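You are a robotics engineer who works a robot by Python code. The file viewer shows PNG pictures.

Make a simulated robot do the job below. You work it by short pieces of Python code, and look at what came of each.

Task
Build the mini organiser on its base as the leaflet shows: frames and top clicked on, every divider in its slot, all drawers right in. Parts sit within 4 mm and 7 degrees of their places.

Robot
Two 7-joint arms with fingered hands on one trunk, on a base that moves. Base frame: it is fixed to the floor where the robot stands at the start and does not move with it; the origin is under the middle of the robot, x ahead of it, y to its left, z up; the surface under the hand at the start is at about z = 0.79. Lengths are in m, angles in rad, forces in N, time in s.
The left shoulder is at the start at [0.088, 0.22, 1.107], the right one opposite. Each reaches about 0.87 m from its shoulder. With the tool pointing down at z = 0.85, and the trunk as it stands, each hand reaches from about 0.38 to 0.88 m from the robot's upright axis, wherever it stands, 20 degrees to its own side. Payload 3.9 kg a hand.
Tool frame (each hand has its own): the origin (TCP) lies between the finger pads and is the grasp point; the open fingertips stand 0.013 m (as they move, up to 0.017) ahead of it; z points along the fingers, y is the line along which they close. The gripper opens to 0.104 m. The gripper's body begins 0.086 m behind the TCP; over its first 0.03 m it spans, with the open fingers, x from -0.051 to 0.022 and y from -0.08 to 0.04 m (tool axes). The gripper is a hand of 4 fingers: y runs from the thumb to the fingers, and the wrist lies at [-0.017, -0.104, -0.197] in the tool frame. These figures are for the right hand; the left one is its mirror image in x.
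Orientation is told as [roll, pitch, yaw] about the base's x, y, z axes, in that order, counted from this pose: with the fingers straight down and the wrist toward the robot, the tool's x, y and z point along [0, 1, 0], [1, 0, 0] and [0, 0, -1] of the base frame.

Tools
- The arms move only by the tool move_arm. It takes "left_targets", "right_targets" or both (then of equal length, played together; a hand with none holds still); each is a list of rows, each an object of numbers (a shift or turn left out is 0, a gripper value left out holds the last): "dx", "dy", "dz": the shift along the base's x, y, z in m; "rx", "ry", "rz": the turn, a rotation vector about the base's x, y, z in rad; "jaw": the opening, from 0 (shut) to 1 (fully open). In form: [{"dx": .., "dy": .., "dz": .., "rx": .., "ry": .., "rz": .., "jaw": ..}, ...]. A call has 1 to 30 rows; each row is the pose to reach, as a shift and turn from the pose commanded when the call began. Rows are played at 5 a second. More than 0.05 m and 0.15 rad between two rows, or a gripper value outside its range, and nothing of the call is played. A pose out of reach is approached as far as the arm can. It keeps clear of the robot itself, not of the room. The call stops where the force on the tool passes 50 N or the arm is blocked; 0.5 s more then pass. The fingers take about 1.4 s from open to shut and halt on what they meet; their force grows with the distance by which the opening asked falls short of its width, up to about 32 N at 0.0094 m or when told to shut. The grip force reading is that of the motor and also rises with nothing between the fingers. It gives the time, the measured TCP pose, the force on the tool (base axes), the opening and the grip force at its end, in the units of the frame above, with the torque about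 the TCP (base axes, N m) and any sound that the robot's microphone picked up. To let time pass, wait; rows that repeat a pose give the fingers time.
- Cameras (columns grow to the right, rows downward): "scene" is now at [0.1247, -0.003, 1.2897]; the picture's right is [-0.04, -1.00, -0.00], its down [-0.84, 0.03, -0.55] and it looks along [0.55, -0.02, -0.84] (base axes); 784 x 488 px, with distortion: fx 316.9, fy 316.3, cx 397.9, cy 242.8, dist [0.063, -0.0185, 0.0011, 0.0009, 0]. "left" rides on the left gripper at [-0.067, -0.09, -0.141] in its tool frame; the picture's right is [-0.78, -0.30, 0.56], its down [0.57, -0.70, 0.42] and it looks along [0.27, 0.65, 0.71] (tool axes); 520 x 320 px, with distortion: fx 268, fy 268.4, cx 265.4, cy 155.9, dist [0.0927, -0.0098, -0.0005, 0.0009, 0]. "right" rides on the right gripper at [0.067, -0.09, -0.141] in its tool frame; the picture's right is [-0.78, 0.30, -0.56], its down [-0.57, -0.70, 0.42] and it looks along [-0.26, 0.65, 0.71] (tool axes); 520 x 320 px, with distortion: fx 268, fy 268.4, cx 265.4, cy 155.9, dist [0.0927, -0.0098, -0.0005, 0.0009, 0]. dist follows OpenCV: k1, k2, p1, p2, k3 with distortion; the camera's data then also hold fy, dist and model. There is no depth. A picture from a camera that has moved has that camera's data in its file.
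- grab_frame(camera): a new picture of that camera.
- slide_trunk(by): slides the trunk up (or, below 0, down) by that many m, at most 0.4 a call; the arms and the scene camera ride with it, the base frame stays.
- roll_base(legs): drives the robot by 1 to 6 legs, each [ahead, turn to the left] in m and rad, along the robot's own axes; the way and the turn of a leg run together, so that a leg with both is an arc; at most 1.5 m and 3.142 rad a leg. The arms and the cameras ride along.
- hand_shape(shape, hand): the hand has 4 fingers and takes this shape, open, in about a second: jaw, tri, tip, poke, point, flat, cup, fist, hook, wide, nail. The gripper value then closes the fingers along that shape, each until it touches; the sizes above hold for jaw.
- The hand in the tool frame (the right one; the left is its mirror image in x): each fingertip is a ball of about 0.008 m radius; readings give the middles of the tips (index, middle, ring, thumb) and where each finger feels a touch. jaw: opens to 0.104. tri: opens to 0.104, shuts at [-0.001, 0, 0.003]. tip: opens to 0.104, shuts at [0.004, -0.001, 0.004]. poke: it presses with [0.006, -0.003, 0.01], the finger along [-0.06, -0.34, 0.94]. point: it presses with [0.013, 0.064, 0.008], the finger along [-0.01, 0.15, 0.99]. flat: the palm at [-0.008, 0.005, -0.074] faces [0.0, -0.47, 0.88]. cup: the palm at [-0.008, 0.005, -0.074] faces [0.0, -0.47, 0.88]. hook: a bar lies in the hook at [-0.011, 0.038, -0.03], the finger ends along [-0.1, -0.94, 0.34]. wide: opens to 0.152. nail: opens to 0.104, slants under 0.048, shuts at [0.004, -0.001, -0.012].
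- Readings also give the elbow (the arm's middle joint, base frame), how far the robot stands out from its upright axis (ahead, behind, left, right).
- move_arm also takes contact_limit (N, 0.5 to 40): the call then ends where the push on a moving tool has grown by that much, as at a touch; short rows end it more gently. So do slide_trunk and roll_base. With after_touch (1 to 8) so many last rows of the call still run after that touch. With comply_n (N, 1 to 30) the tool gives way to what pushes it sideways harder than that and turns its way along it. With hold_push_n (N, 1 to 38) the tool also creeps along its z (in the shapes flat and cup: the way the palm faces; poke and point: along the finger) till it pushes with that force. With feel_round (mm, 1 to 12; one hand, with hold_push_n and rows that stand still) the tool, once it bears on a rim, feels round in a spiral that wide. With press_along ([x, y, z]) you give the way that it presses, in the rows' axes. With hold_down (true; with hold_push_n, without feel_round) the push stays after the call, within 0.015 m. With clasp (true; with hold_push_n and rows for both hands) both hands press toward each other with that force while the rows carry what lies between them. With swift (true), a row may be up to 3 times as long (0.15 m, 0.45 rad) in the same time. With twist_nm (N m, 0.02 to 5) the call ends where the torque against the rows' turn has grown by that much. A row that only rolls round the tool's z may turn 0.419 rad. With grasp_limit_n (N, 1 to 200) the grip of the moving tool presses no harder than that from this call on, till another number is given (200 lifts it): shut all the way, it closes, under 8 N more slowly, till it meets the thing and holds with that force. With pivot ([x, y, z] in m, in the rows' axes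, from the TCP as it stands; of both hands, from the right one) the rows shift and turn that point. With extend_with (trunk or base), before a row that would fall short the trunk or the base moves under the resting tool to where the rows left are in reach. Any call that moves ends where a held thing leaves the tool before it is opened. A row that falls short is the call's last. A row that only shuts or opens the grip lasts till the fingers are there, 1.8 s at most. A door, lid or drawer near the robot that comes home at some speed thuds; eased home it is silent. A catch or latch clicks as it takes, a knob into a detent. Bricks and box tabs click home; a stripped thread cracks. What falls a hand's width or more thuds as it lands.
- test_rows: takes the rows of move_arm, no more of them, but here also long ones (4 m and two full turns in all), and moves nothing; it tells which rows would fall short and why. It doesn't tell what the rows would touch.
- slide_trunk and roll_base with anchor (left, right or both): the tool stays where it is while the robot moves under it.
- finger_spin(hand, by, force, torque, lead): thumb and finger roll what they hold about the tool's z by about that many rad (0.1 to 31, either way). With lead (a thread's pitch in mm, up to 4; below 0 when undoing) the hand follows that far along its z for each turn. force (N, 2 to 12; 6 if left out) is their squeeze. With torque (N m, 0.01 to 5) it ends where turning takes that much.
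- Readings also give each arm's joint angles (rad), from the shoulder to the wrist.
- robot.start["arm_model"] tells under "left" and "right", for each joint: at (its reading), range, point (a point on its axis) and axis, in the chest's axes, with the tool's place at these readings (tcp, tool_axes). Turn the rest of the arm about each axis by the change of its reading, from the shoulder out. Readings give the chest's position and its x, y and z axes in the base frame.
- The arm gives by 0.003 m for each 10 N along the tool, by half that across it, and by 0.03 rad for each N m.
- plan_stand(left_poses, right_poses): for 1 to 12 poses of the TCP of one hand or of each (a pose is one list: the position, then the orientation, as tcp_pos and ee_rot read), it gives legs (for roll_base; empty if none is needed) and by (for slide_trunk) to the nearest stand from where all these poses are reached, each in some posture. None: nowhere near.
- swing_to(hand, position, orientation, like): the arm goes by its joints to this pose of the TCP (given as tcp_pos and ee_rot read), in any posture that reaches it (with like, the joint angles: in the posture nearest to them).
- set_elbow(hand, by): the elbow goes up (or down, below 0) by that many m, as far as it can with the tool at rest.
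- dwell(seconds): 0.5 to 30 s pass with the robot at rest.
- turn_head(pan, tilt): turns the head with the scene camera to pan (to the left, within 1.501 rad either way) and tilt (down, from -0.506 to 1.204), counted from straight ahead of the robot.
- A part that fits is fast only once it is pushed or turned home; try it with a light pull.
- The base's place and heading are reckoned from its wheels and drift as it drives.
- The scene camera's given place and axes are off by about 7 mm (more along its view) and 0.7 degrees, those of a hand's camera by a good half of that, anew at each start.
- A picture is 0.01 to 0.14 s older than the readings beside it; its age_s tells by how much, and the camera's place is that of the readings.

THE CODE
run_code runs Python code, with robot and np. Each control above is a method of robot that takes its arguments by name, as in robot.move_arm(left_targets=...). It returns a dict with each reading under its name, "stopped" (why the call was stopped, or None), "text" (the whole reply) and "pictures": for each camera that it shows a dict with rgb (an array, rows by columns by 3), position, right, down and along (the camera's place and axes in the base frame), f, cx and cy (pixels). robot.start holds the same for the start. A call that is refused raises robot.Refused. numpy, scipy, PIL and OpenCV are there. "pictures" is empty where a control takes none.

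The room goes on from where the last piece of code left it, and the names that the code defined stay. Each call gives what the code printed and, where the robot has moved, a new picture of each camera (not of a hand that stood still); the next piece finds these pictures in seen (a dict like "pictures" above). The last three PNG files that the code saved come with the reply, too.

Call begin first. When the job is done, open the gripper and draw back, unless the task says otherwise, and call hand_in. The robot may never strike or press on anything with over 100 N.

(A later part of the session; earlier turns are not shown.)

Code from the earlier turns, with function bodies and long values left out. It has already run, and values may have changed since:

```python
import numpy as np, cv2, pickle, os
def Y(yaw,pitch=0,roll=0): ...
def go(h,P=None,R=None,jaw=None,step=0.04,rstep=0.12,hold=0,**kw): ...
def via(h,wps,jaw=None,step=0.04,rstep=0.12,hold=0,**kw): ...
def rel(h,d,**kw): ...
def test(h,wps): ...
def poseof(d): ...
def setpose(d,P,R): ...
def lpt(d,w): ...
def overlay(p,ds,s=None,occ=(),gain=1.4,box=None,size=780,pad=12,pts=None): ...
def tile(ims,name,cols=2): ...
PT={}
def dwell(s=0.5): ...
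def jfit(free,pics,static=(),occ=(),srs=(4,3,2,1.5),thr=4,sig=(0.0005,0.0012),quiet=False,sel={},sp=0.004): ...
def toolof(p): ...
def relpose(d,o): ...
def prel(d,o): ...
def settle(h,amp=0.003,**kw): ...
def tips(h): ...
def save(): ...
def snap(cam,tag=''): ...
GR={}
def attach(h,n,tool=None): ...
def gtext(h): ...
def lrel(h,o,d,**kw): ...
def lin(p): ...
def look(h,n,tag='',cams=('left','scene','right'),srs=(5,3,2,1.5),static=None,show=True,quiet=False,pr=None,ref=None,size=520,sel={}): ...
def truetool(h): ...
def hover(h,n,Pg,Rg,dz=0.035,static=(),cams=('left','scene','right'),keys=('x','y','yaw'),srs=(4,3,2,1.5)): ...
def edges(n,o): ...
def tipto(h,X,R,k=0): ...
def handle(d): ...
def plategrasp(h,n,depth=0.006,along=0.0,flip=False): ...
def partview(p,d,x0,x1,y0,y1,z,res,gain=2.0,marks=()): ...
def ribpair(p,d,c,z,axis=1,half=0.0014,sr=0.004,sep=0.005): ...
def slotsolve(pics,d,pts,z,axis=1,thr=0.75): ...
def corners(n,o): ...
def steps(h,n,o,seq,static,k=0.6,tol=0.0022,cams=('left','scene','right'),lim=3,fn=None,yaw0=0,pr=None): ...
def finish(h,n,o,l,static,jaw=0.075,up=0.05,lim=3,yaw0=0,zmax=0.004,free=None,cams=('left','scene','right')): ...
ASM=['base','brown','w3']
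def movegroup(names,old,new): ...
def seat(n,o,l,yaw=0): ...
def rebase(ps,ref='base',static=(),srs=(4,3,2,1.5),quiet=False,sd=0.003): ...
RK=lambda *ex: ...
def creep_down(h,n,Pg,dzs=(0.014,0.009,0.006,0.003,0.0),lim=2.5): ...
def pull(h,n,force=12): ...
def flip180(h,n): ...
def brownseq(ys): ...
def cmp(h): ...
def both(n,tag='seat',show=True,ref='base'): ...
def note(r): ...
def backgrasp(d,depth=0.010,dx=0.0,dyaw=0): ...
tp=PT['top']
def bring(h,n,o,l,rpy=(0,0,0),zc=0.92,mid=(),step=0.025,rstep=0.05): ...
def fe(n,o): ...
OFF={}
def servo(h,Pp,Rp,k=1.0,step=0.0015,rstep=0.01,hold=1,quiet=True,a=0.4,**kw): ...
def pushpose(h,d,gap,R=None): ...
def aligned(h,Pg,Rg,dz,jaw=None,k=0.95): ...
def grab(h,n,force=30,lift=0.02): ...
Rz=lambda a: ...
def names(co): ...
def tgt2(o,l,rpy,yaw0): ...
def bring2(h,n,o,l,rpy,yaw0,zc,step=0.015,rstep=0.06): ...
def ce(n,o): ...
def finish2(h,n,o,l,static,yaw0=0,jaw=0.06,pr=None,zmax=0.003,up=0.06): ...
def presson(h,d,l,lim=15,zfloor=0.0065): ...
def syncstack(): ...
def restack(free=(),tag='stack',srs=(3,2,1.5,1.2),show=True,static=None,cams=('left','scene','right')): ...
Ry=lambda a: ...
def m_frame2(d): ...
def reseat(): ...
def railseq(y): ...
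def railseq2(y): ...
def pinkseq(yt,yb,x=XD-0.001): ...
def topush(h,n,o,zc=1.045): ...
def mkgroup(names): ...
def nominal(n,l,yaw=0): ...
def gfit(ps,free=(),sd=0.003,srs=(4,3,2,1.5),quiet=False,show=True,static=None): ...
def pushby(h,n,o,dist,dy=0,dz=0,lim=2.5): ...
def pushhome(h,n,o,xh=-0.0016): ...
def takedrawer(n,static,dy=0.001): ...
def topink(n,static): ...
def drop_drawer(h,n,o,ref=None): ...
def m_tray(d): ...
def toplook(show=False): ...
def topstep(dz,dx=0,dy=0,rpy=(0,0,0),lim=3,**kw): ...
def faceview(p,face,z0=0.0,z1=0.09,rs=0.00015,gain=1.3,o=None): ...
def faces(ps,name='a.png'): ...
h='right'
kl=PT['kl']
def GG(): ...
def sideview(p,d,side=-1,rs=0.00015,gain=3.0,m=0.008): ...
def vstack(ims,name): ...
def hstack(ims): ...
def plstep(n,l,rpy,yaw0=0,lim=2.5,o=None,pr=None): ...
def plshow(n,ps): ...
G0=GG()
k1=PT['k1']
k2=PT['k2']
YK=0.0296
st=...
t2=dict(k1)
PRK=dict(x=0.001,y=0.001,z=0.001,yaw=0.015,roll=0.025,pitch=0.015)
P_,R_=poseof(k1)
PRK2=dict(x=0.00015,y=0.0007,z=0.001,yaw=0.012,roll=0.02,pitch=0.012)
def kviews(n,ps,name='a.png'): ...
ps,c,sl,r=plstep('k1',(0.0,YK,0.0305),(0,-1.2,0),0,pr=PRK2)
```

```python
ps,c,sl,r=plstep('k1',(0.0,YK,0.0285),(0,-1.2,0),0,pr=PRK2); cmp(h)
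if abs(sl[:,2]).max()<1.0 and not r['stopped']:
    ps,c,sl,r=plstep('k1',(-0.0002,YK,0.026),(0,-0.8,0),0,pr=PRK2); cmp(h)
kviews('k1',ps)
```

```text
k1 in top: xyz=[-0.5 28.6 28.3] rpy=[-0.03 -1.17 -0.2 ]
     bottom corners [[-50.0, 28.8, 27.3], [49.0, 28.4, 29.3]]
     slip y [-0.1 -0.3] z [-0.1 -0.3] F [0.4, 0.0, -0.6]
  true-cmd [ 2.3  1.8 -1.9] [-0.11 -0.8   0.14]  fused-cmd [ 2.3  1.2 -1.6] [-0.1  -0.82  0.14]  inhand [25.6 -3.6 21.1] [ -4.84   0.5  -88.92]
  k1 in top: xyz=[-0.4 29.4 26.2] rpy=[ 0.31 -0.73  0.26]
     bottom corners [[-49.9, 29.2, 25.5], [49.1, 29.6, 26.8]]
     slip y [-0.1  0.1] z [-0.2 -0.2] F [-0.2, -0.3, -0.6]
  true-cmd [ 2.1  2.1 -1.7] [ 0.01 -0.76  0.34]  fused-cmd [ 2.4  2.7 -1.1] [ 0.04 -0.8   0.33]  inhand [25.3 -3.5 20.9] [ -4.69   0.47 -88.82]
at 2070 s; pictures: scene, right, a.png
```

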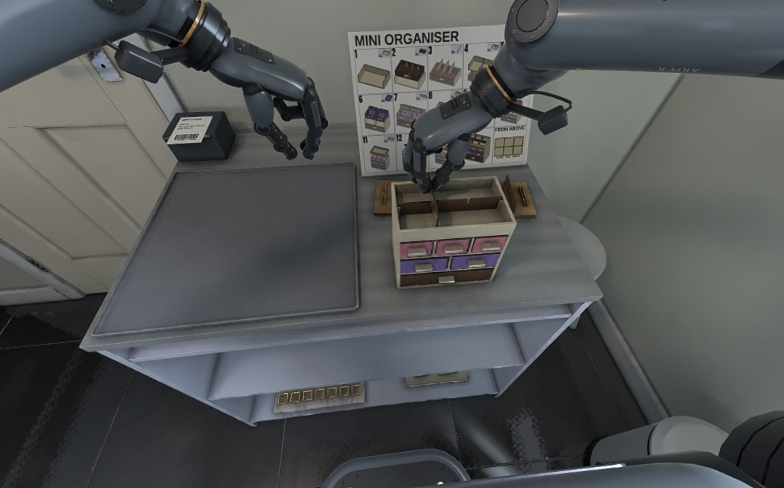

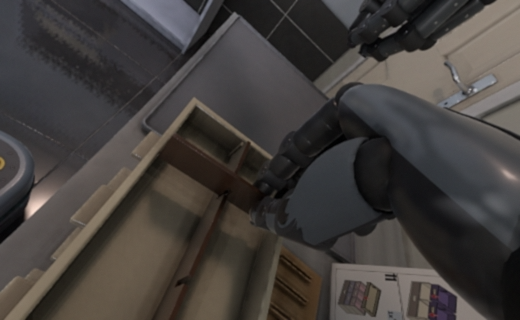

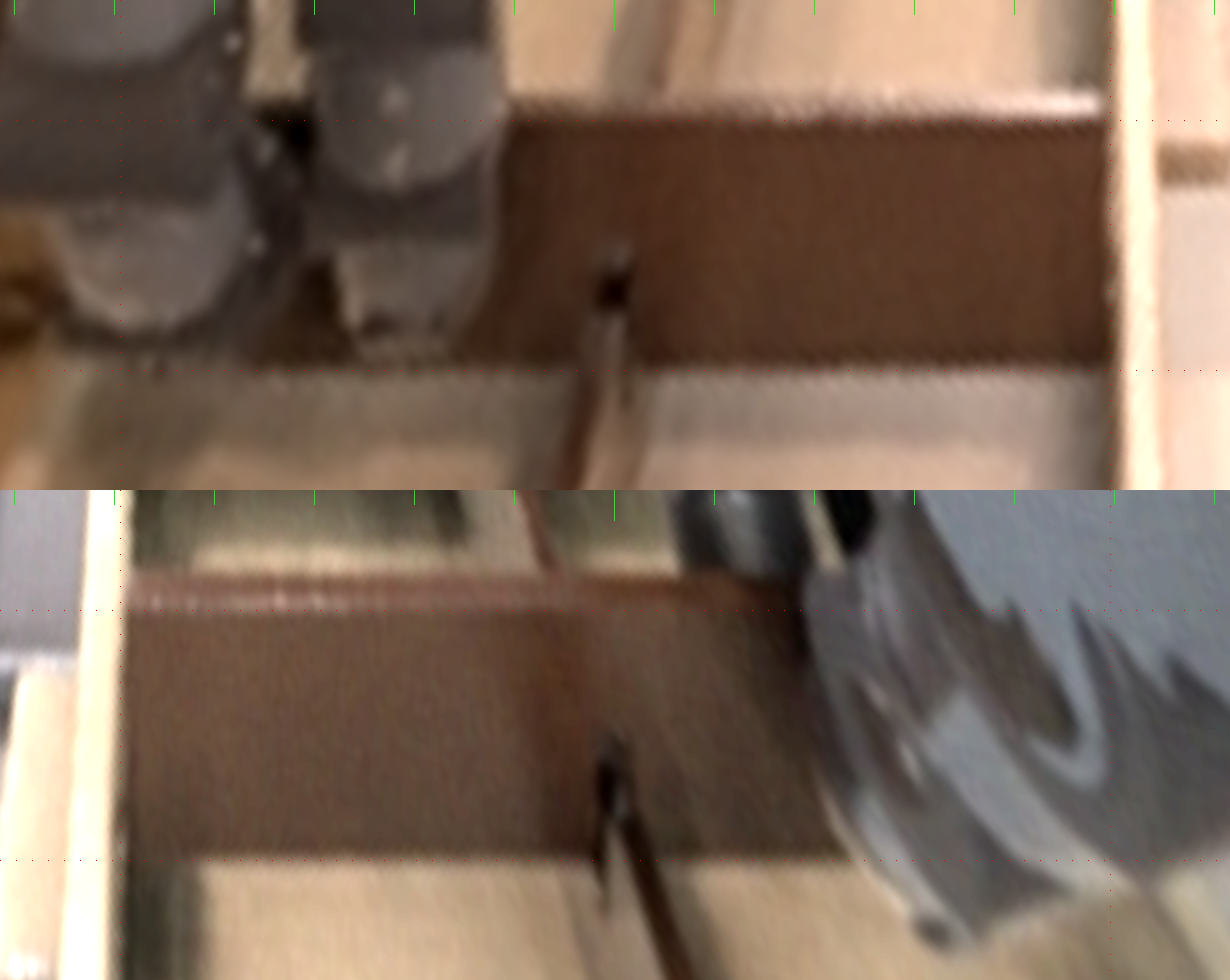

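```python
YL=0.0297
for it in range(4):
    ps,c,sl,r=plstep('k1',(-0.0002,YL,0.022),(0,0,0),0,pr=PRK2)
    l=relpose(k1,tp)[0]
    if abs(l[1]-YL)<0.0004: break
ps,c,sl,r=plstep('k1',(-0.0002,YL,0.0185),(0,0,0),0,pr=PRK2); cmp(h)
if abs(sl[:,2]).max()<0.8 and not r['stopped']:
    ps,c,sl,r=plstep('k1',(-0.0002,YL,0.016),(0,0,0),0,pr=PRK2); cmp(h)
kviews('k1',ps)
```

```text
k1 in top: xyz=[-0.1 29.4 22.3] rpy=[-0.35 -0.47 -0.39]
     bottom corners [[-49.6, 29.8, 21.9], [49.4, 29.1, 22.7]]
     slip y [1.2 0.1] z [0.6 0.1] F [0.1, 0.2, -0.6]
  k1 in top: xyz=[ 0.2 29.7 18.5] rpy=[-0.14 -0.19 -0.19]
     bottom corners [[-49.3, 29.9, 18.3], [49.7, 29.6, 18.6]]
     slip y [ 0.3 -0.1] z [0.4 0.1] F [0.6, 0.2, -0.4]
  true-cmd [ 2.3  2.  -1.2] [-0.47 -0.95  0.41]  fused-cmd [ 2.8  2.  -0.1] [-0.46 -0.96  0.41]  inhand [24.9 -2.8 21.5] [ -4.67  -0.03 -89.69]
  k1 in top: xyz=[ 0.4 29.9 17.3] rpy=[ 0.07 -0.2  -0.09]
     bottom corners [[-49.1, 30.0, 17.1], [49.9, 29.8, 17.5]]
     slip y [-0.4 -0.3] z [-0.3 -0.3] F [-0.3, -0.7, -0.2]
  true-cmd [ 2.8  2.5 -0.3] [-0.46 -1.1   0.19]  fused-cmd [2.9 2.6 0.6] [-0.43 -1.11  0.19]  inhand [24.7 -3.1 21.1] [ -4.44  -0.04 -89.61]
at 2074 s; pictures: scene, right, a.png
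```

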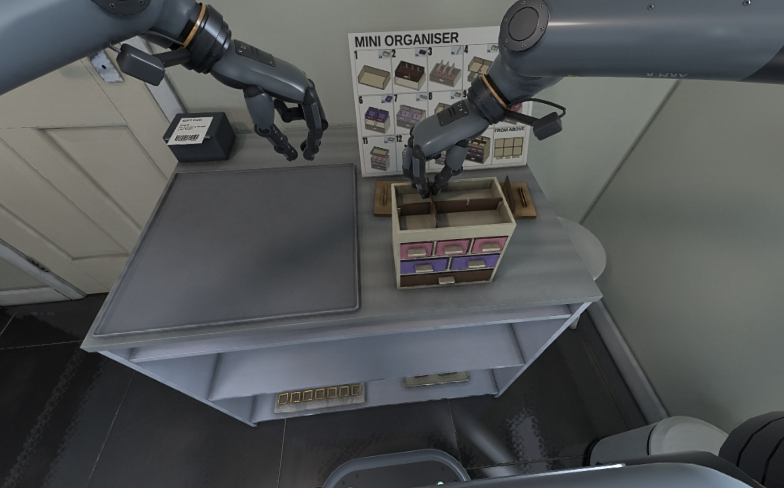

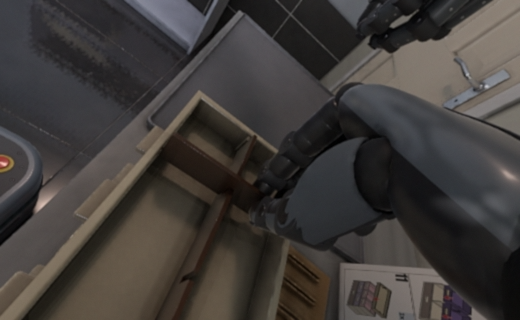

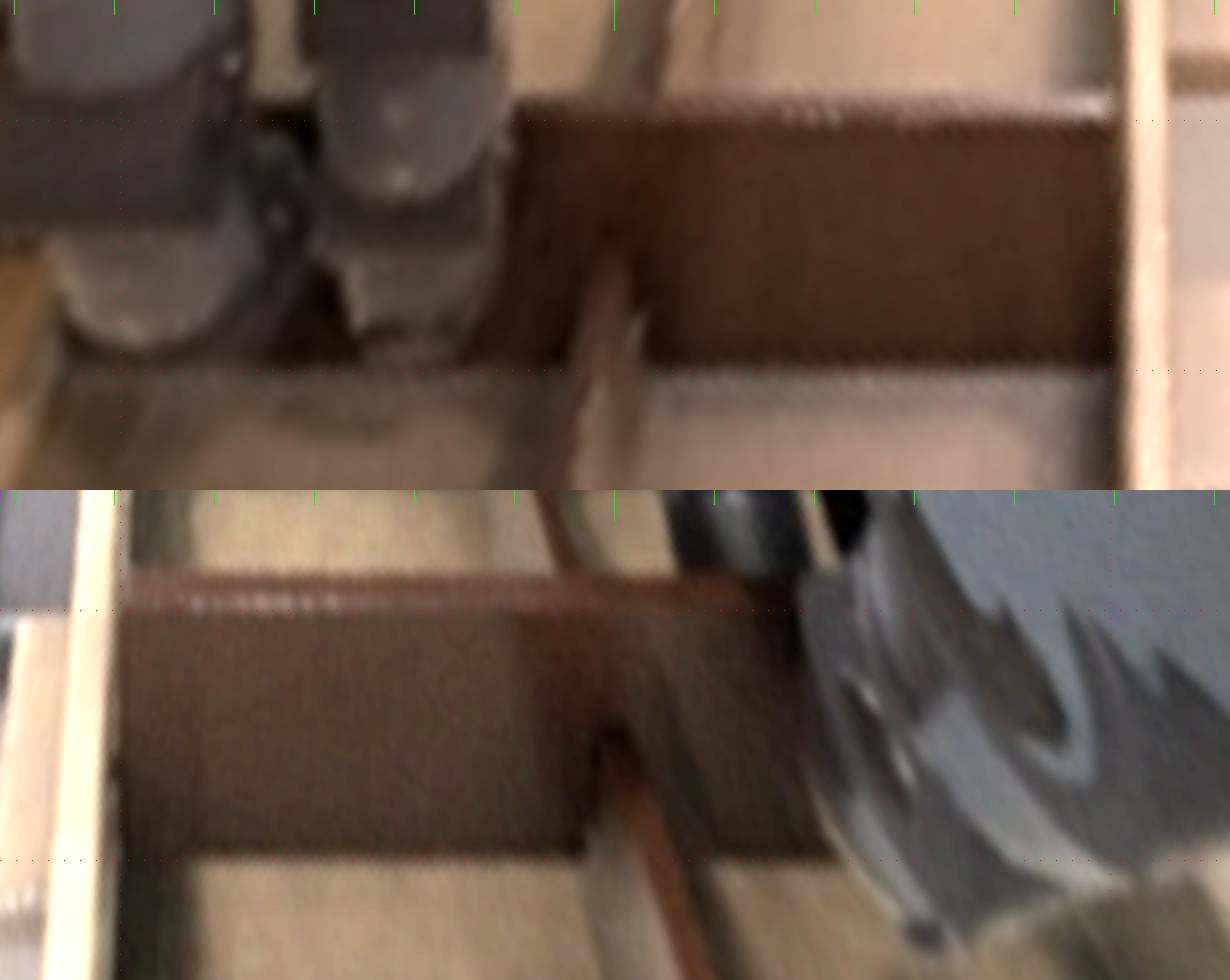

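```python
for z in (0.013,0.0105,0.0088):
    ps,c,sl,r=plstep('k1',(-0.0002,YL,z),(0,0,0),0,pr=PRK2); print('    ',gtext(h).split('|')[-1])
    if abs(sl[:,2]).max()>1.2 or r['stopped']: break
cmp(h); print((lpt(tp,tips(h))*1000).round(1)); plshow('k1',ps)
```

```text
k1 in top: xyz=[ 0.8 29.9 12.7] rpy=[ 0.12 -0.08 -0.17]
     bottom corners [[-48.7, 30.1, 12.6], [50.3, 29.8, 12.8]]
     slip y [0.2 0.1] z [0.1 0.3] F [-0.2, -0.5, -0.3]
      right_touch: [[0.0077, 0.0014, 0.0036], [-0.0113, 0.0012, 0.0035], -, [0.0, -0.0017, 0.0021]]
  k1 in top: xyz=[ 1.3 29.7 10.5] rpy=[ 0.02  0.18 -0.08]
     bottom corners [[-48.2, 29.8, 10.6], [50.8, 29.7, 10.3]]
     slip y [0.1 0.1] z [-0.4  0. ] F [2.1, 0.5, 0.5]
      right_touch: [[0.0068, 0.0015, 0.0039], [-0.0109, 0.001, 0.0031], -, [-0.0002, -0.0025, 0.0028]]
  k1 in top: xyz=[-0.5 30.   9.1] rpy=[0.41 0.1  0.14]
     bottom corners [[-50.0, 29.9, 9.2], [49.0, 30.1, 9.0]]
     slip y [-0.2  0.3] z [0.1 0.1] F [2.5, 0.4, 0.3]
      right_touch: [[0.0068, 0.0003, 0.0035], [-0.0115, 0.0, 0.0028], -, [-0.0001, -0.0023, 0.0029]]
  true-cmd [ 3.9  2.2 -0.7] [-0.29 -0.96  0.05]  fused-cmd [ 2.7  2.7 -0.2] [-0.28 -0.93  0.11]  inhand [24.6 -2.8 21.3] [ -4.1    0.29 -89.33]
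[[16.6 37.2 27.4]
 [34.2 36.8 28.6]
 [52.7 22.  95.4]
 [23.2 23.3 27.4]]
at 2077 s; pictures: scene, right, a.png
```

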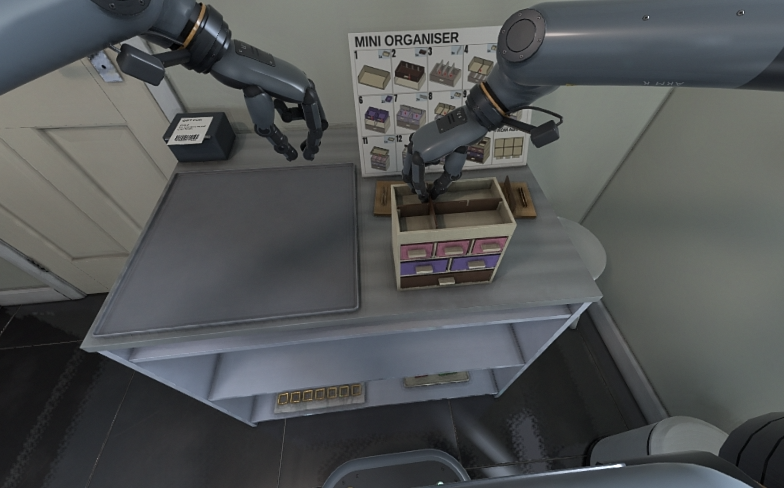

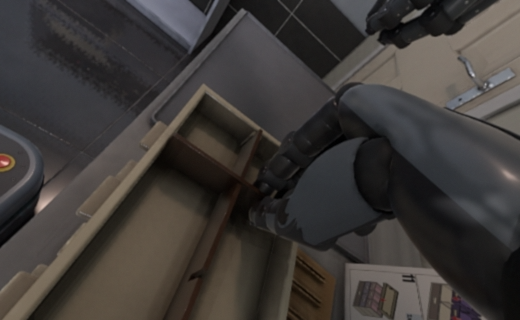

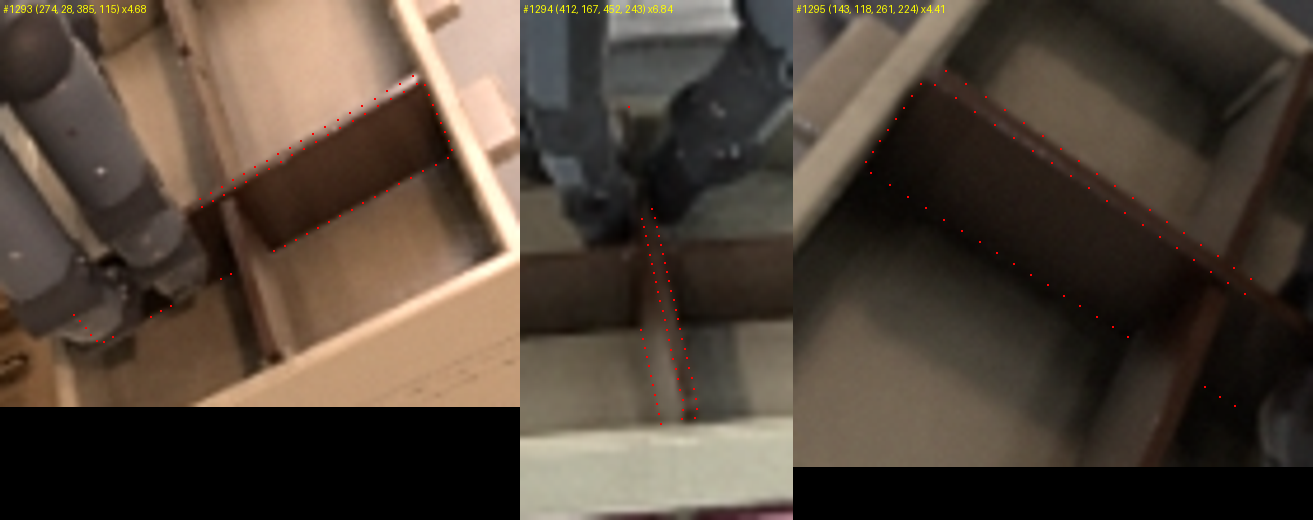

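```python
def seatplate(n,y,dx=0.0):
    d=PT[n]; z=relpose(d,tp)[0][2]
    r=lrel(h,tp,(dx,0,-(z-0.0073)-0.0008),step=0.001,contact_limit=3,hold=2)
    rel(h,(0,0,0),jaw=0.08,hold=4,quiet=True); GR.pop(h); print(gtext(h))
    r=rel(h,(0,0,0.016),step=0.002,contact_limit=3,quiet=True); print(gtext(h)); rel(h,(0,0,0.05),step=0.01,hold=1,quiet=True); dwell()
    setpose(d,*tgt2(tp,(0,y,0.0074),(0,0,0),0))
    ps=[snap(c,n+' down') for c in ('left','scene','right')]
    gfit(ps,sd=0.0015,show=False); G=GG()
    jfit([(d,dict(x=0.001,y=0.002,z=0.003,yaw=0.03,roll=0.04,pitch=0.03)),(kl,dict(x=0.001,y=0.001,z=0.002,pitch=0.02))],ps,static=[G],occ=[G,d,kl]+[PT[m] for m in ('k1','k2') if m in ASM],srs=(3,2,1.5))
    prel(d,tp); corners(n,tp); prel(kl,tp)
    tile([overlay(p,[d,kl],occ=[G,d,kl],size=520) for p in ps],'a.png',3); return ps
ps=seatplate('k1',YL,dx=0.0008)
```

```text
right t=2078 P=[ 0.3751 -0.2153  0.9573] rpy=[-0.1 -4.5 89. ] err=[2.  2.9 1. ] rerr=[-0.3 -0.9  0.1] F=[-0.2, -0.6, 3.2] T=[0.01, 0.02, -0.01] gap=0.0 grip=12.2
right_finger_gap: 0.0074 | right_grip_force: 0.0 | right_fingertips: [[0.0083, 0.0124, 0.004], [-0.0105, 0.0129, 0.0033], [-0.03, -0.0075, -0.0534], [0.0002, -0.0129, 0.0033]]
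right_finger_gap: 0.0074 | right_grip_force: 0.0 | right_fingertips: [[0.0083, 0.0124, 0.004], [-0.0105, 0.0129, 0.0033], [-0.03, -0.0075, -0.0534], [0.0002, -0.0129, 0.0033]]
  G x=350.6(0.4) y=-245.7(0.4) yaw=0.04(0.09) n [462, 1468, 241]
  med 0.33 pic shifts [[-0.1, -0.2, 0.1], [-0.2, 0.0, 0.4], [-0.1, 0.0, 0.0]]
  k1 x=352.1(0.7) y=-216.4(0.5) z=934.9(0.4) yaw=-0.10(0.35) roll=-0.85(1.17) pitch=-0.10(0.52) n [76, 64, 52]
  kl x=350.4(0.2) y=-245.4(0.7) z=935.0(0.6) pitch=0.04(0.40) n [113, 131, 77]
  med 0.3 pic shifts [[-0.1, -0.2, 0.1], [-0.2, 0.0, 0.4], [-0.2, 0.1, -0.0]]
  k1 in top: xyz=[ 1.6 29.2  7.2] rpy=[-0.85 -0.1  -0.15]
     bottom corners [[-47.9, 29.4, 7.1], [51.1, 29.1, 7.3]]
  kl in top: xyz=[-0.2  0.2  7.3] rpy=[ 0.    0.04 90.  ]
at 2084 s; pictures: scene, right, a.png
```

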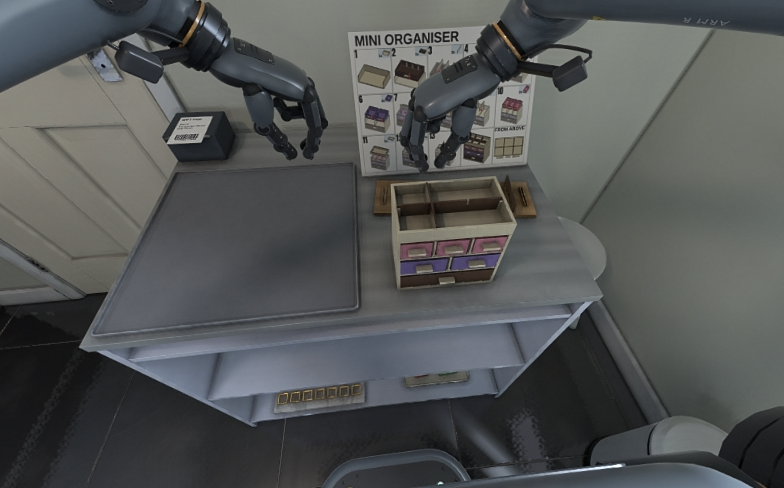

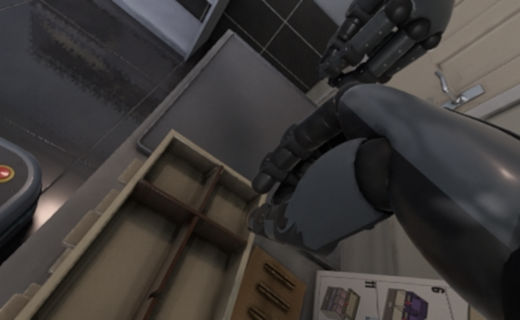

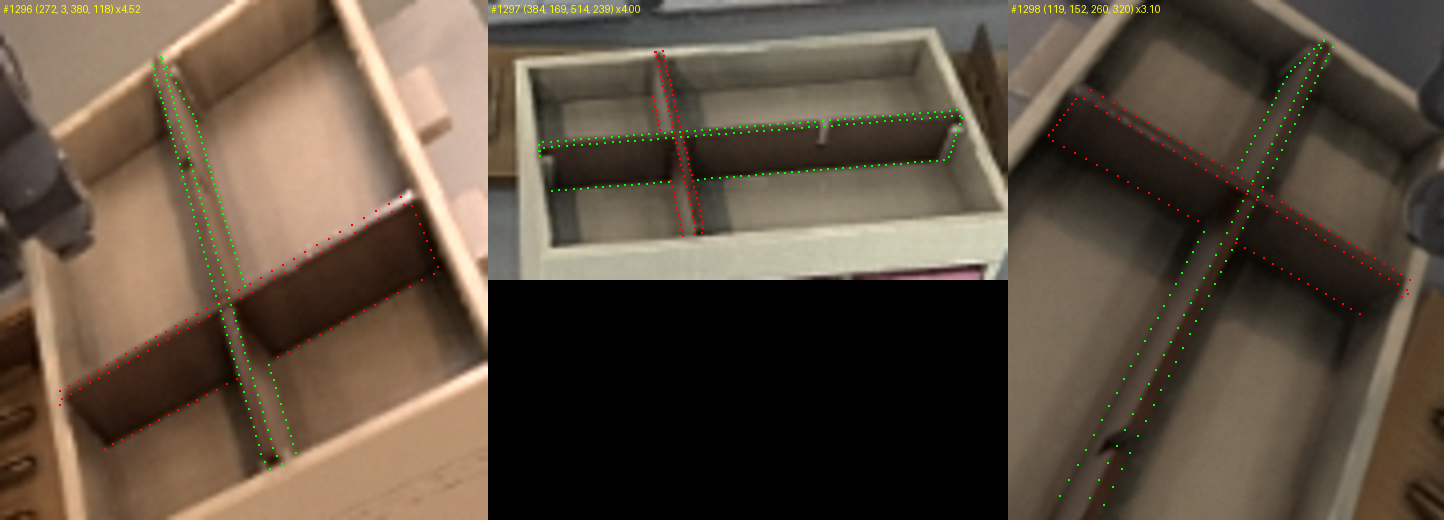

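```python
ASM.append('k1'); setpose(k1,*tgt2(tp,(0,0.0295,0.0074),(0,0,0),0)); setpose(kl,*tgt2(tp,(0,0,0.0074),(0,0,0),90)); save(); G0=GG()
Pg,Rg=plategrasp(h,'k2',0.0065,along=0.024); print(Pg)
wp=[(np.array([0.42,-0.27,1.04]),Y(86)),(np.array([0.52,-0.43,1.02]),Rg),(Pg+[0,0,0.12],Rg)]
t=test(h,wp+[(Pg,Rg)]); print(t[:300])
if t.startswith('every'):
    via(h,wp,jaw=0.075,step=0.02,rstep=0.07,quiet=True); dwell()
    go('left',np.array([0.39,-0.07,1.045]),Y(-75),step=0.01,quiet=True); settle('left',0.002); dwell()
    pa_=[snap(c,'k2') for c in ('left','scene','right')]
    go(h,Pg+[0,0,0.06],Rg,step=0.015,quiet=True); settle(h,0.002); dwell(); pb_=[snap('right','k2')]
    ps=hover(h,'k2',Pg,Rg,dz=0.033,static=[G0],keys=dict(x=0.002,y=0.002,yaw=0.01))
    t2=dict(k2); jfit([(t2,dict(x=0.002,y=0.002,yaw=0.01,roll=0.03))],pa_+pb_+ps,static=[G0],occ=[G0,t2],srs=(3,2,1.5))
    vstack([sideview(p,t2,gain=3.0) for p in (pa_[2],pb_[0],ps[2])],'b.png')
```

```text
[ 0.5319 -0.4367  0.821 ]
every row is in reach
right fingertips at the last pose, as now bent (base frame): [[0.528, -0.421, 0.816], [0.547, -0.424, 0.817], [0.563, -0.444, 0.875], [0.533, -0.447, 0.817]]
ferr [ 3.35  2.02  0.19 -0.23 -0.87  0.3 ]
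  k2 x=509.3(0.6) y=-434.9(0.4) yaw=-7.14(0.35) n [66, 76, 58]
  med 0.29 pic shifts [[0.1, 0.1, -0.1], [-0.2, 0.0, 0.3], [-0.0, -0.0, 0.0]]
tips in part [[17.1, 14.2, 51.1], [36.2, 16.3, 51.5], [55.0, -3.8, 108.6], [25.7, -9.5, 51.4]]
  k2 x=509.6(0.3) y=-434.7(0.3) yaw=-7.03(0.22) roll=0.48(0.73) n [72, 89, 70, 74, 65, 77, 58]
  med 0.28 pic shifts [[0.1, 0.1, -0.1], [-0.2, 0.0, 0.4], [0.3, 0.1, 0.1], [0.3, -0.2, 0.1], [0.1, 0.1, -0.1], [-0.2, 0.0, 0.4], [0.0, 0.0, 0.0]]
at 2102 s; pictures: scene, right, left, a.png, b.png
```

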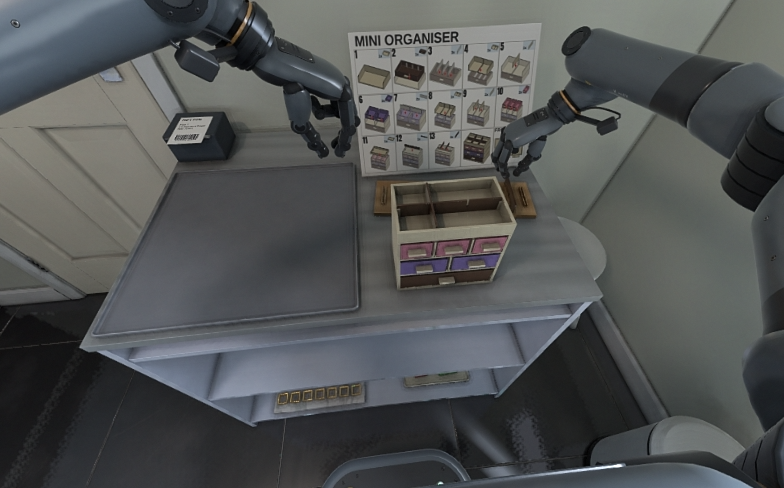

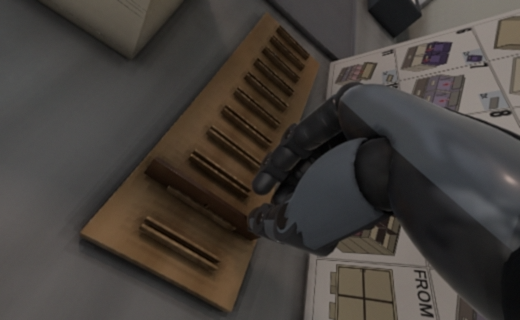

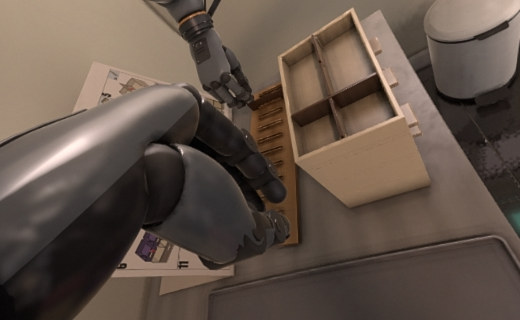

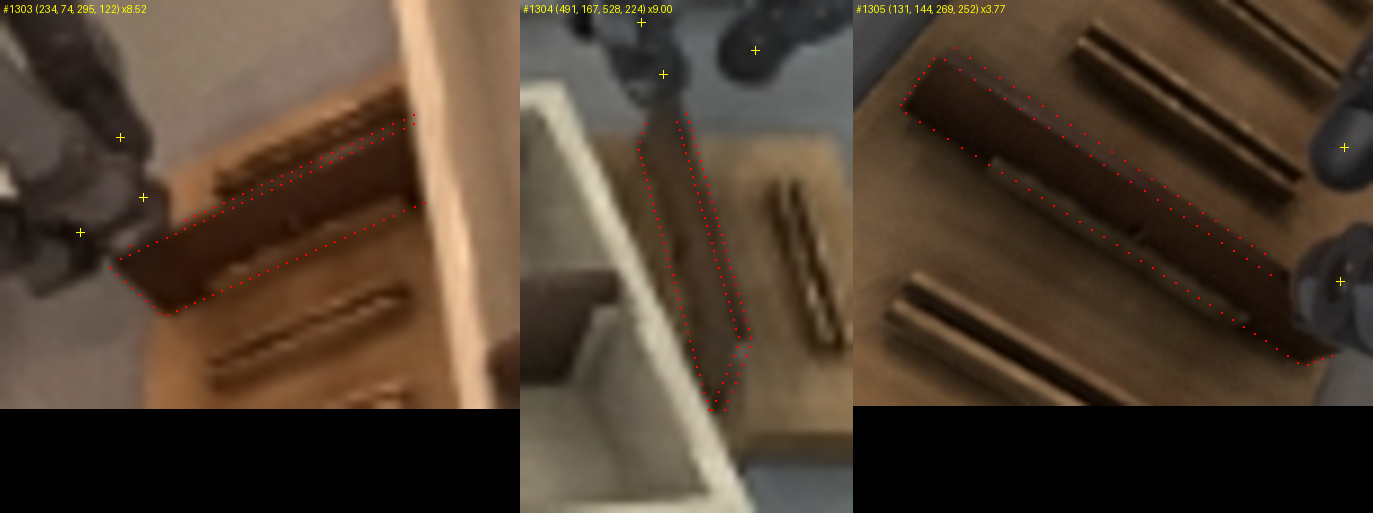

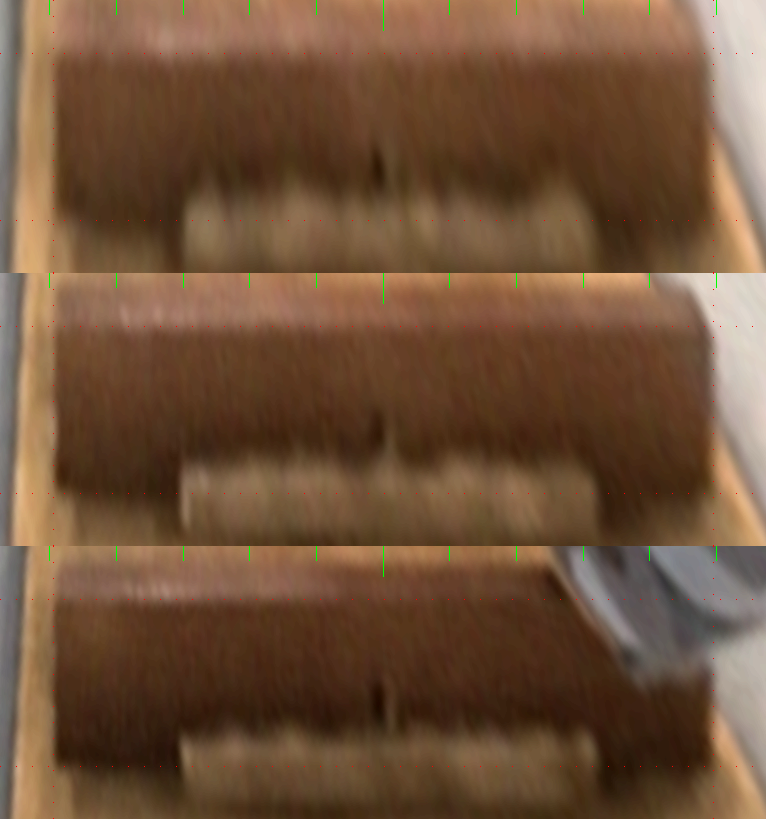

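```python
k2.update(x=t2['x'],y=t2['y'],yaw=t2['yaw'],roll=0.0,D=0.099,H=0.025)
Pg,Rg=plategrasp(h,'k2',0.0065,along=0.0235); Pg=Pg+[0,0,0.001]
Pc=aligned(h,Pg,Rg,0.022)
ok=creep_down(h,'k2',Pc,dzs=(0.018,0.013,0.008,0.004,0.0)); print(ok)
t=lpt(k2,tips(h))*1000
YR=-0.0295
if ok and abs(t[3,0]-23.8)<2:
    ok=pull(h,'k2'); print(ok)
    ps=look(h,'k2',static=[G0],ref=tp,show=False); cmp(h); print((lpt(k2,tips(h))*1000).round(1))
    if ok and abs(k2['pitch'])<0.08:
        ok=bring2(h,'k2',tp,(-0.002,YR-0.001,0.052),(0,0,0),0,zc=0.99); print(ok)
        st=[G0,kl,k1]
        ps=look(h,'k2',static=st,ref=tp,show=False,srs=(4,2.5,1.5,1.2)); cmp(h); corners('k2',tp)
    tile([overlay(p,[k2],occ=[G0,kl,k1,k2],size=520,pad=15) for p in ps],'a.png',3); kviews('k2',ps,'b.png')
```

```text
offset [3.  2.4 0. ]
0.018 idx [14.9 10.7 37. ] mid [34.1 12.8 37.4] thumb [ 23.5 -13.   37.3] [-1.0, 0.0, -0.1] []
0.013 idx [14.3 10.4 31.4] mid [33.5 12.5 31.8] thumb [ 22.8 -13.3  31.7] [-0.2, -0.6, 0.2] []
0.008 idx [13.8 11.4 25.6] mid [33.  13.5 26. ] thumb [ 22.4 -12.4  25.9] [1.0, 0.0, -0.8] []
0.004 idx [14.1 11.1 22.7] mid [33.3 13.1 23.1] thumb [ 22.7 -12.7  23. ] [-0.3, 0.9, -0.3] []
0.0 idx [15.  10.7 19.7] mid [34.2 12.8 20.1] thumb [ 23.6 -13.   19.9] [-0.5, 0.6, -0.5] []
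True
right_finger_gap: 0.0 | right_grip_force: 12.2 | right_fingertips: [[0.0075, 0.0074, 0.0044], [-0.0112, 0.0069, 0.0047], [-0.0307, -0.0062, -0.0617], [-0.0005, -0.0066, 0.0034]] | right_touch: [[0.007, 0.0018, 0.0035], [-0.0125, 0.0022, 0.0043], -, [-0.0012, -0.0009, 0.0032]]
right t=2114 P=[ 0.5323 -0.438   0.8714] rpy=[-0.9  0.3 83. ] err=[ 2.2  1.8 -0.6] rerr=[-0.4 -0.9  0.1] F=[0.2, -0.5, 0.0] T=[-0.02, 0.03, 0.0] gap=0.0 grip=12.8
right_finger_gap: 0.0 | right_grip_force: 12.7 | right_fingertips: [[0.0069, 0.008, 0.0041], [-0.0112, 0.0069, 0.0047], [-0.0298, -0.0055, -0.0634], [-0.0005, -0.0066, 0.0034]] | right_touch: [[0.0082, 0.0019, 0.0028], [-0.0104, 0.0015, 0.0044], -, [-0.0009, -0.0009, 0.0022]]
True
  k2 x=509.7(0.4) y=-435.2(0.4) z=847.7(0.6) yaw=-9.92(0.65) roll=-3.75(1.05) pitch=-0.49(0.90) n [59, 58, 46]
  med 0.28 pic shifts [[-0.1, -0.0, 0.0], [-0.2, 0.0, 0.4], [0.1, 0.1, 0.1]]
  k2 in top: xyz=[ 159.  -189.7  -80. ] rpy=[-3.75 -0.49 -9.96]
  true-cmd [ 2.7  1.5 -1.3] [-0.27 -0.91  0.13]  fused-cmd [ 2.2  2.2 -1.1] [-0.28 -0.86  0.18]  inhand [23.7  0.4 22.6] [ -3.64   0.46 -93.02]
[[15.6  7.9 19.4]
 [33.7  7.8 18.9]
 [52.5 -7.9 86.3]
 [23.8 -6.3 19.3]]
right t=2122 P=[ 0.3749 -0.2742  1.0016] rpy=[-1.5 -3.3 93.7] err=[ 2.8  2.5 -0.9] rerr=[-0.2 -0.9  0.6] F=[0.7, 0.1, -0.5] T=[-0.04, 0.04, -0.01] gap=0.0 grip=11.8
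right_finger_gap: 0.0 | right_grip_force: 12.0 | right_fingertips: [[0.0072, 0.0071, 0.003], [-0.0103, 0.0062, 0.0031], [-0.03, -0.0043, -0.0629], [-0.0002, -0.008, 0.0029]] | right_touch: [[0.0082, 0.0024, 0.003], [-0.0107, 0.0012, 0.0038], -, [-0.0014, -0.0018, 0.0032]]
True
  k2 x=351.6(0.3) y=-273.8(0.3) z=980.1(0.3) yaw=-0.33(0.55) roll=0.98(1.00) pitch=-1.06(0.58) n [61, 50, 48]
  med 0.28 pic shifts [[-0.2, 0.1, 0.0], [-0.2, 0.0, 0.3], [0.3, 0.1, 0.4]]
  k2 in top: xyz=[  1.  -28.1  52.4] rpy=[ 0.98 -1.06 -0.37]
  true-cmd [2.4 3.1 0.1] [-0.28 -0.97  0.5 ]  fused-cmd [1.8 3.2 0.2] [-0.3  -0.95  0.59]  inhand [23.5  0.  21.9] [ -2.39   0.31 -93.88]
     bottom corners [[-48.5, -27.8, 51.5], [50.5, -28.4, 53.3]]
at 2125 s; pictures: scene, right, a.png, b.png
```

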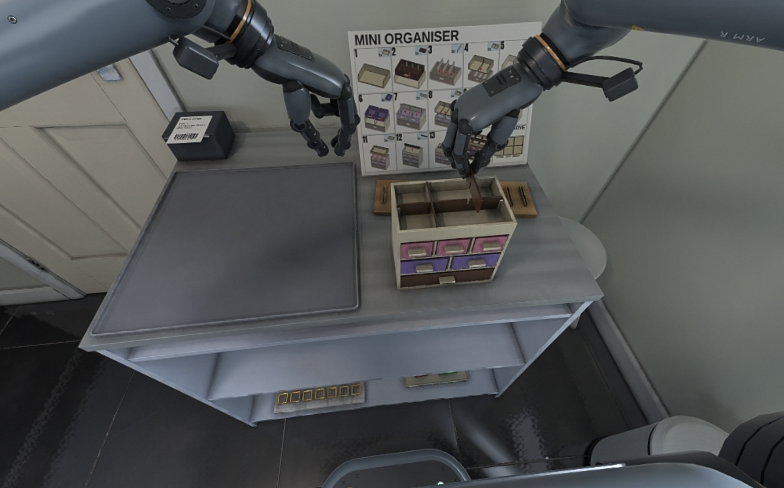

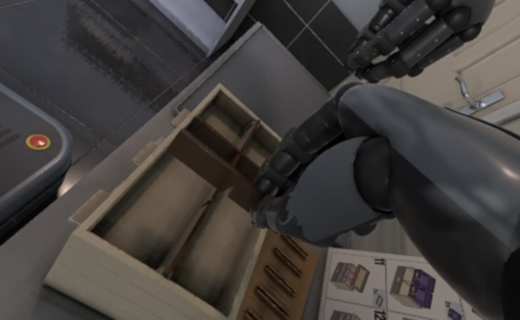

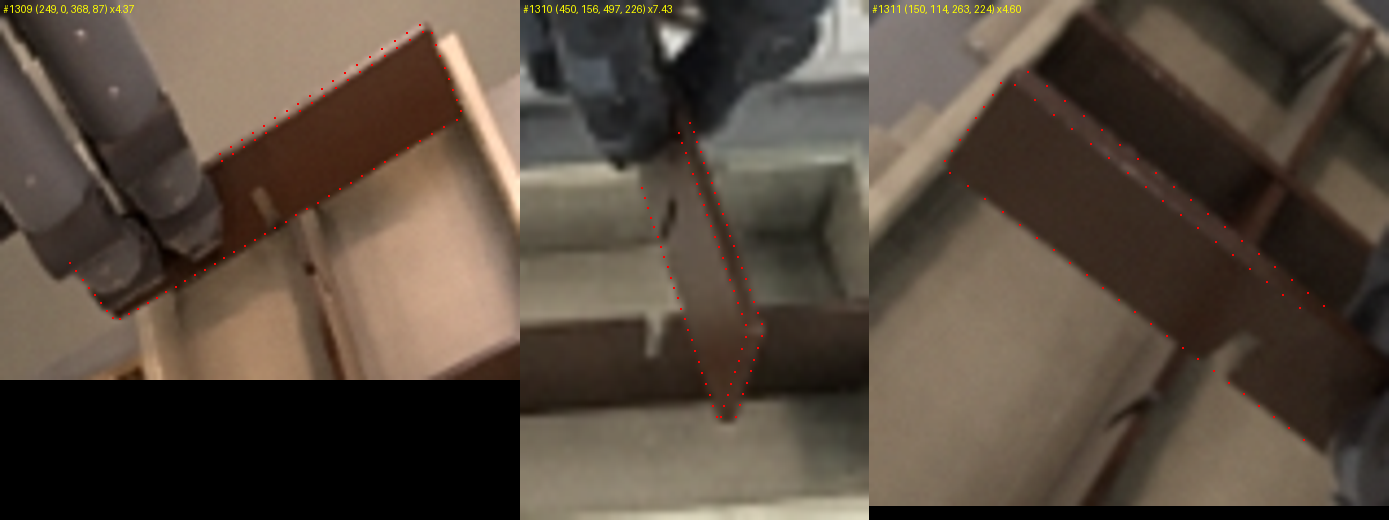

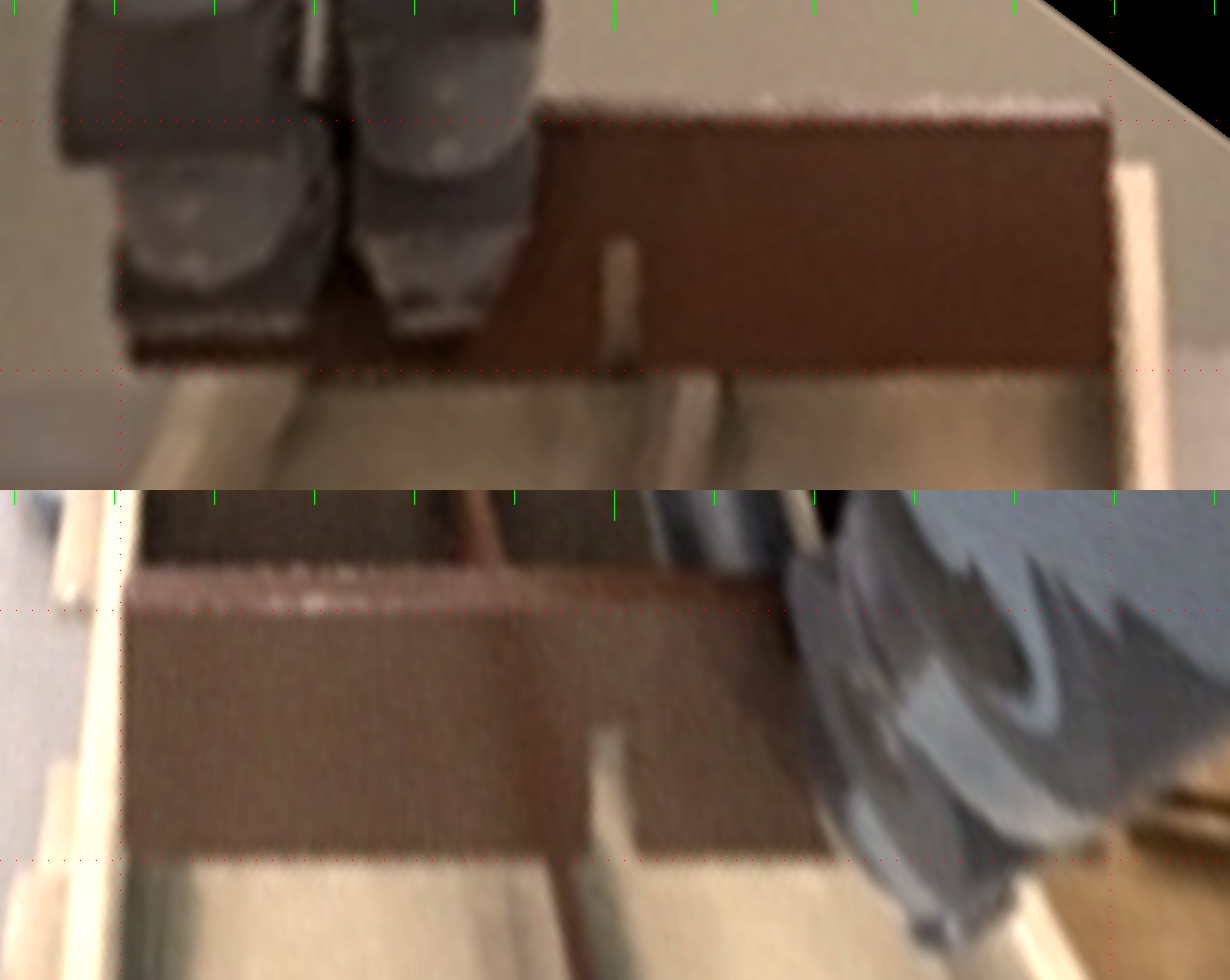

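```python
k2['D']=0.0984; P_,R_=poseof(k2); setpose(k2,P_-R_[:,0]*0.0005,R_); attach(h,'k2',toolof(ps[2])); OFF.pop(h,None)
PRK3=dict(x=0.0005,y=0.0008,z=0.001,yaw=0.012,roll=0.02,pitch=0.012)
for z in (0.045,0.040,0.0365):
    ps,c,sl,r=plstep('k2',(0,YR,z),(0,-1.0,0),0,pr=PRK3)
for it in range(4):
    ps,c,sl,r=plstep('k2',(0.0,YR,0.0345),(0,-1.0,0),0,pr=PRK3)
    l=relpose(k2,tp)[0]
    if abs(l[0])<0.0005 and abs(l[1]-YR)<0.0005: break
cmp(h); kviews('k2',ps)
```

```text
k2 in top: xyz=[  0.1 -29.1  44.4] rpy=[-0.08 -0.96  0.12]
     bottom corners [[-49.1, -29.2, 43.5], [49.3, -29.0, 45.2]]
     slip y [-0.2 -0.1] z [-0.3 -0.1] F [-0.3, -0.1, -0.3]
  k2 in top: xyz=[ -0.2 -30.2  39.2] rpy=[ 0.04 -0.31  0.54]
     bottom corners [[-49.4, -30.7, 38.9], [49.0, -29.7, 39.5]]
     slip y [-0.6  0.1] z [-0.9  0.1] F [0.1, 0.1, -0.2]
  k2 in top: xyz=[ -1.1 -29.   37.1] rpy=[-0.13 -0.52  0.3 ]
     bottom corners [[-50.3, -29.2, 36.7], [48.0, -28.7, 37.6]]
     slip y [-0.   0.3] z [-0.2  0.4] F [-0.3, 0.2, -1.1]
  k2 in top: xyz=[ -1.1 -28.4  34.3] rpy=[ 0.18 -0.86 -0.07]
     bottom corners [[-50.3, -28.3, 33.5], [48.1, -28.4, 35.0]]
     slip y [0.  0.2] z [-0.   0.3] F [-0.5, 0.1, -0.6]
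  k2 in top: xyz=[ -0.7 -28.6  33.8] rpy=[ 0.2  -1.36  0.1 ]
     bottom corners [[-49.9, -28.7, 32.6], [48.5, -28.6, 34.9]]
     slip y [-0.1  0.2] z [-0.1 -0.1] F [0.2, -0.1, 0.5]
  k2 in top: xyz=[  0.8 -30.1  33.6] rpy=[ 0.23 -1.25 -0.04]
     bottom corners [[-48.4, -30.1, 32.5], [50.0, -30.1, 34.6]]
     slip y [-0. -0.] z [-0.2 -0.1] F [-0.9, 0.5, -0.9]
  k2 in top: xyz=[ -0.6 -30.3  35.3] rpy=[-0.09 -0.87 -0.08]
     bottom corners [[-49.8, -30.2, 34.6], [48.6, -30.4, 36.1]]
     slip y [ 0.1 -0. ] z [-0.1 -0. ] F [0.4, 0.2, 0.2]
  true-cmd [ 3.3  2.6 -0.3] [-0.1  -0.94  0.37]  fused-cmd [ 2.3  2.4 -0.3] [-0.08 -0.92  0.4 ]  inhand [29.4 -0.1 21.3] [ -2.47   1.63 -93.1 ]
at 2133 s; pictures: scene, right, a.png
```

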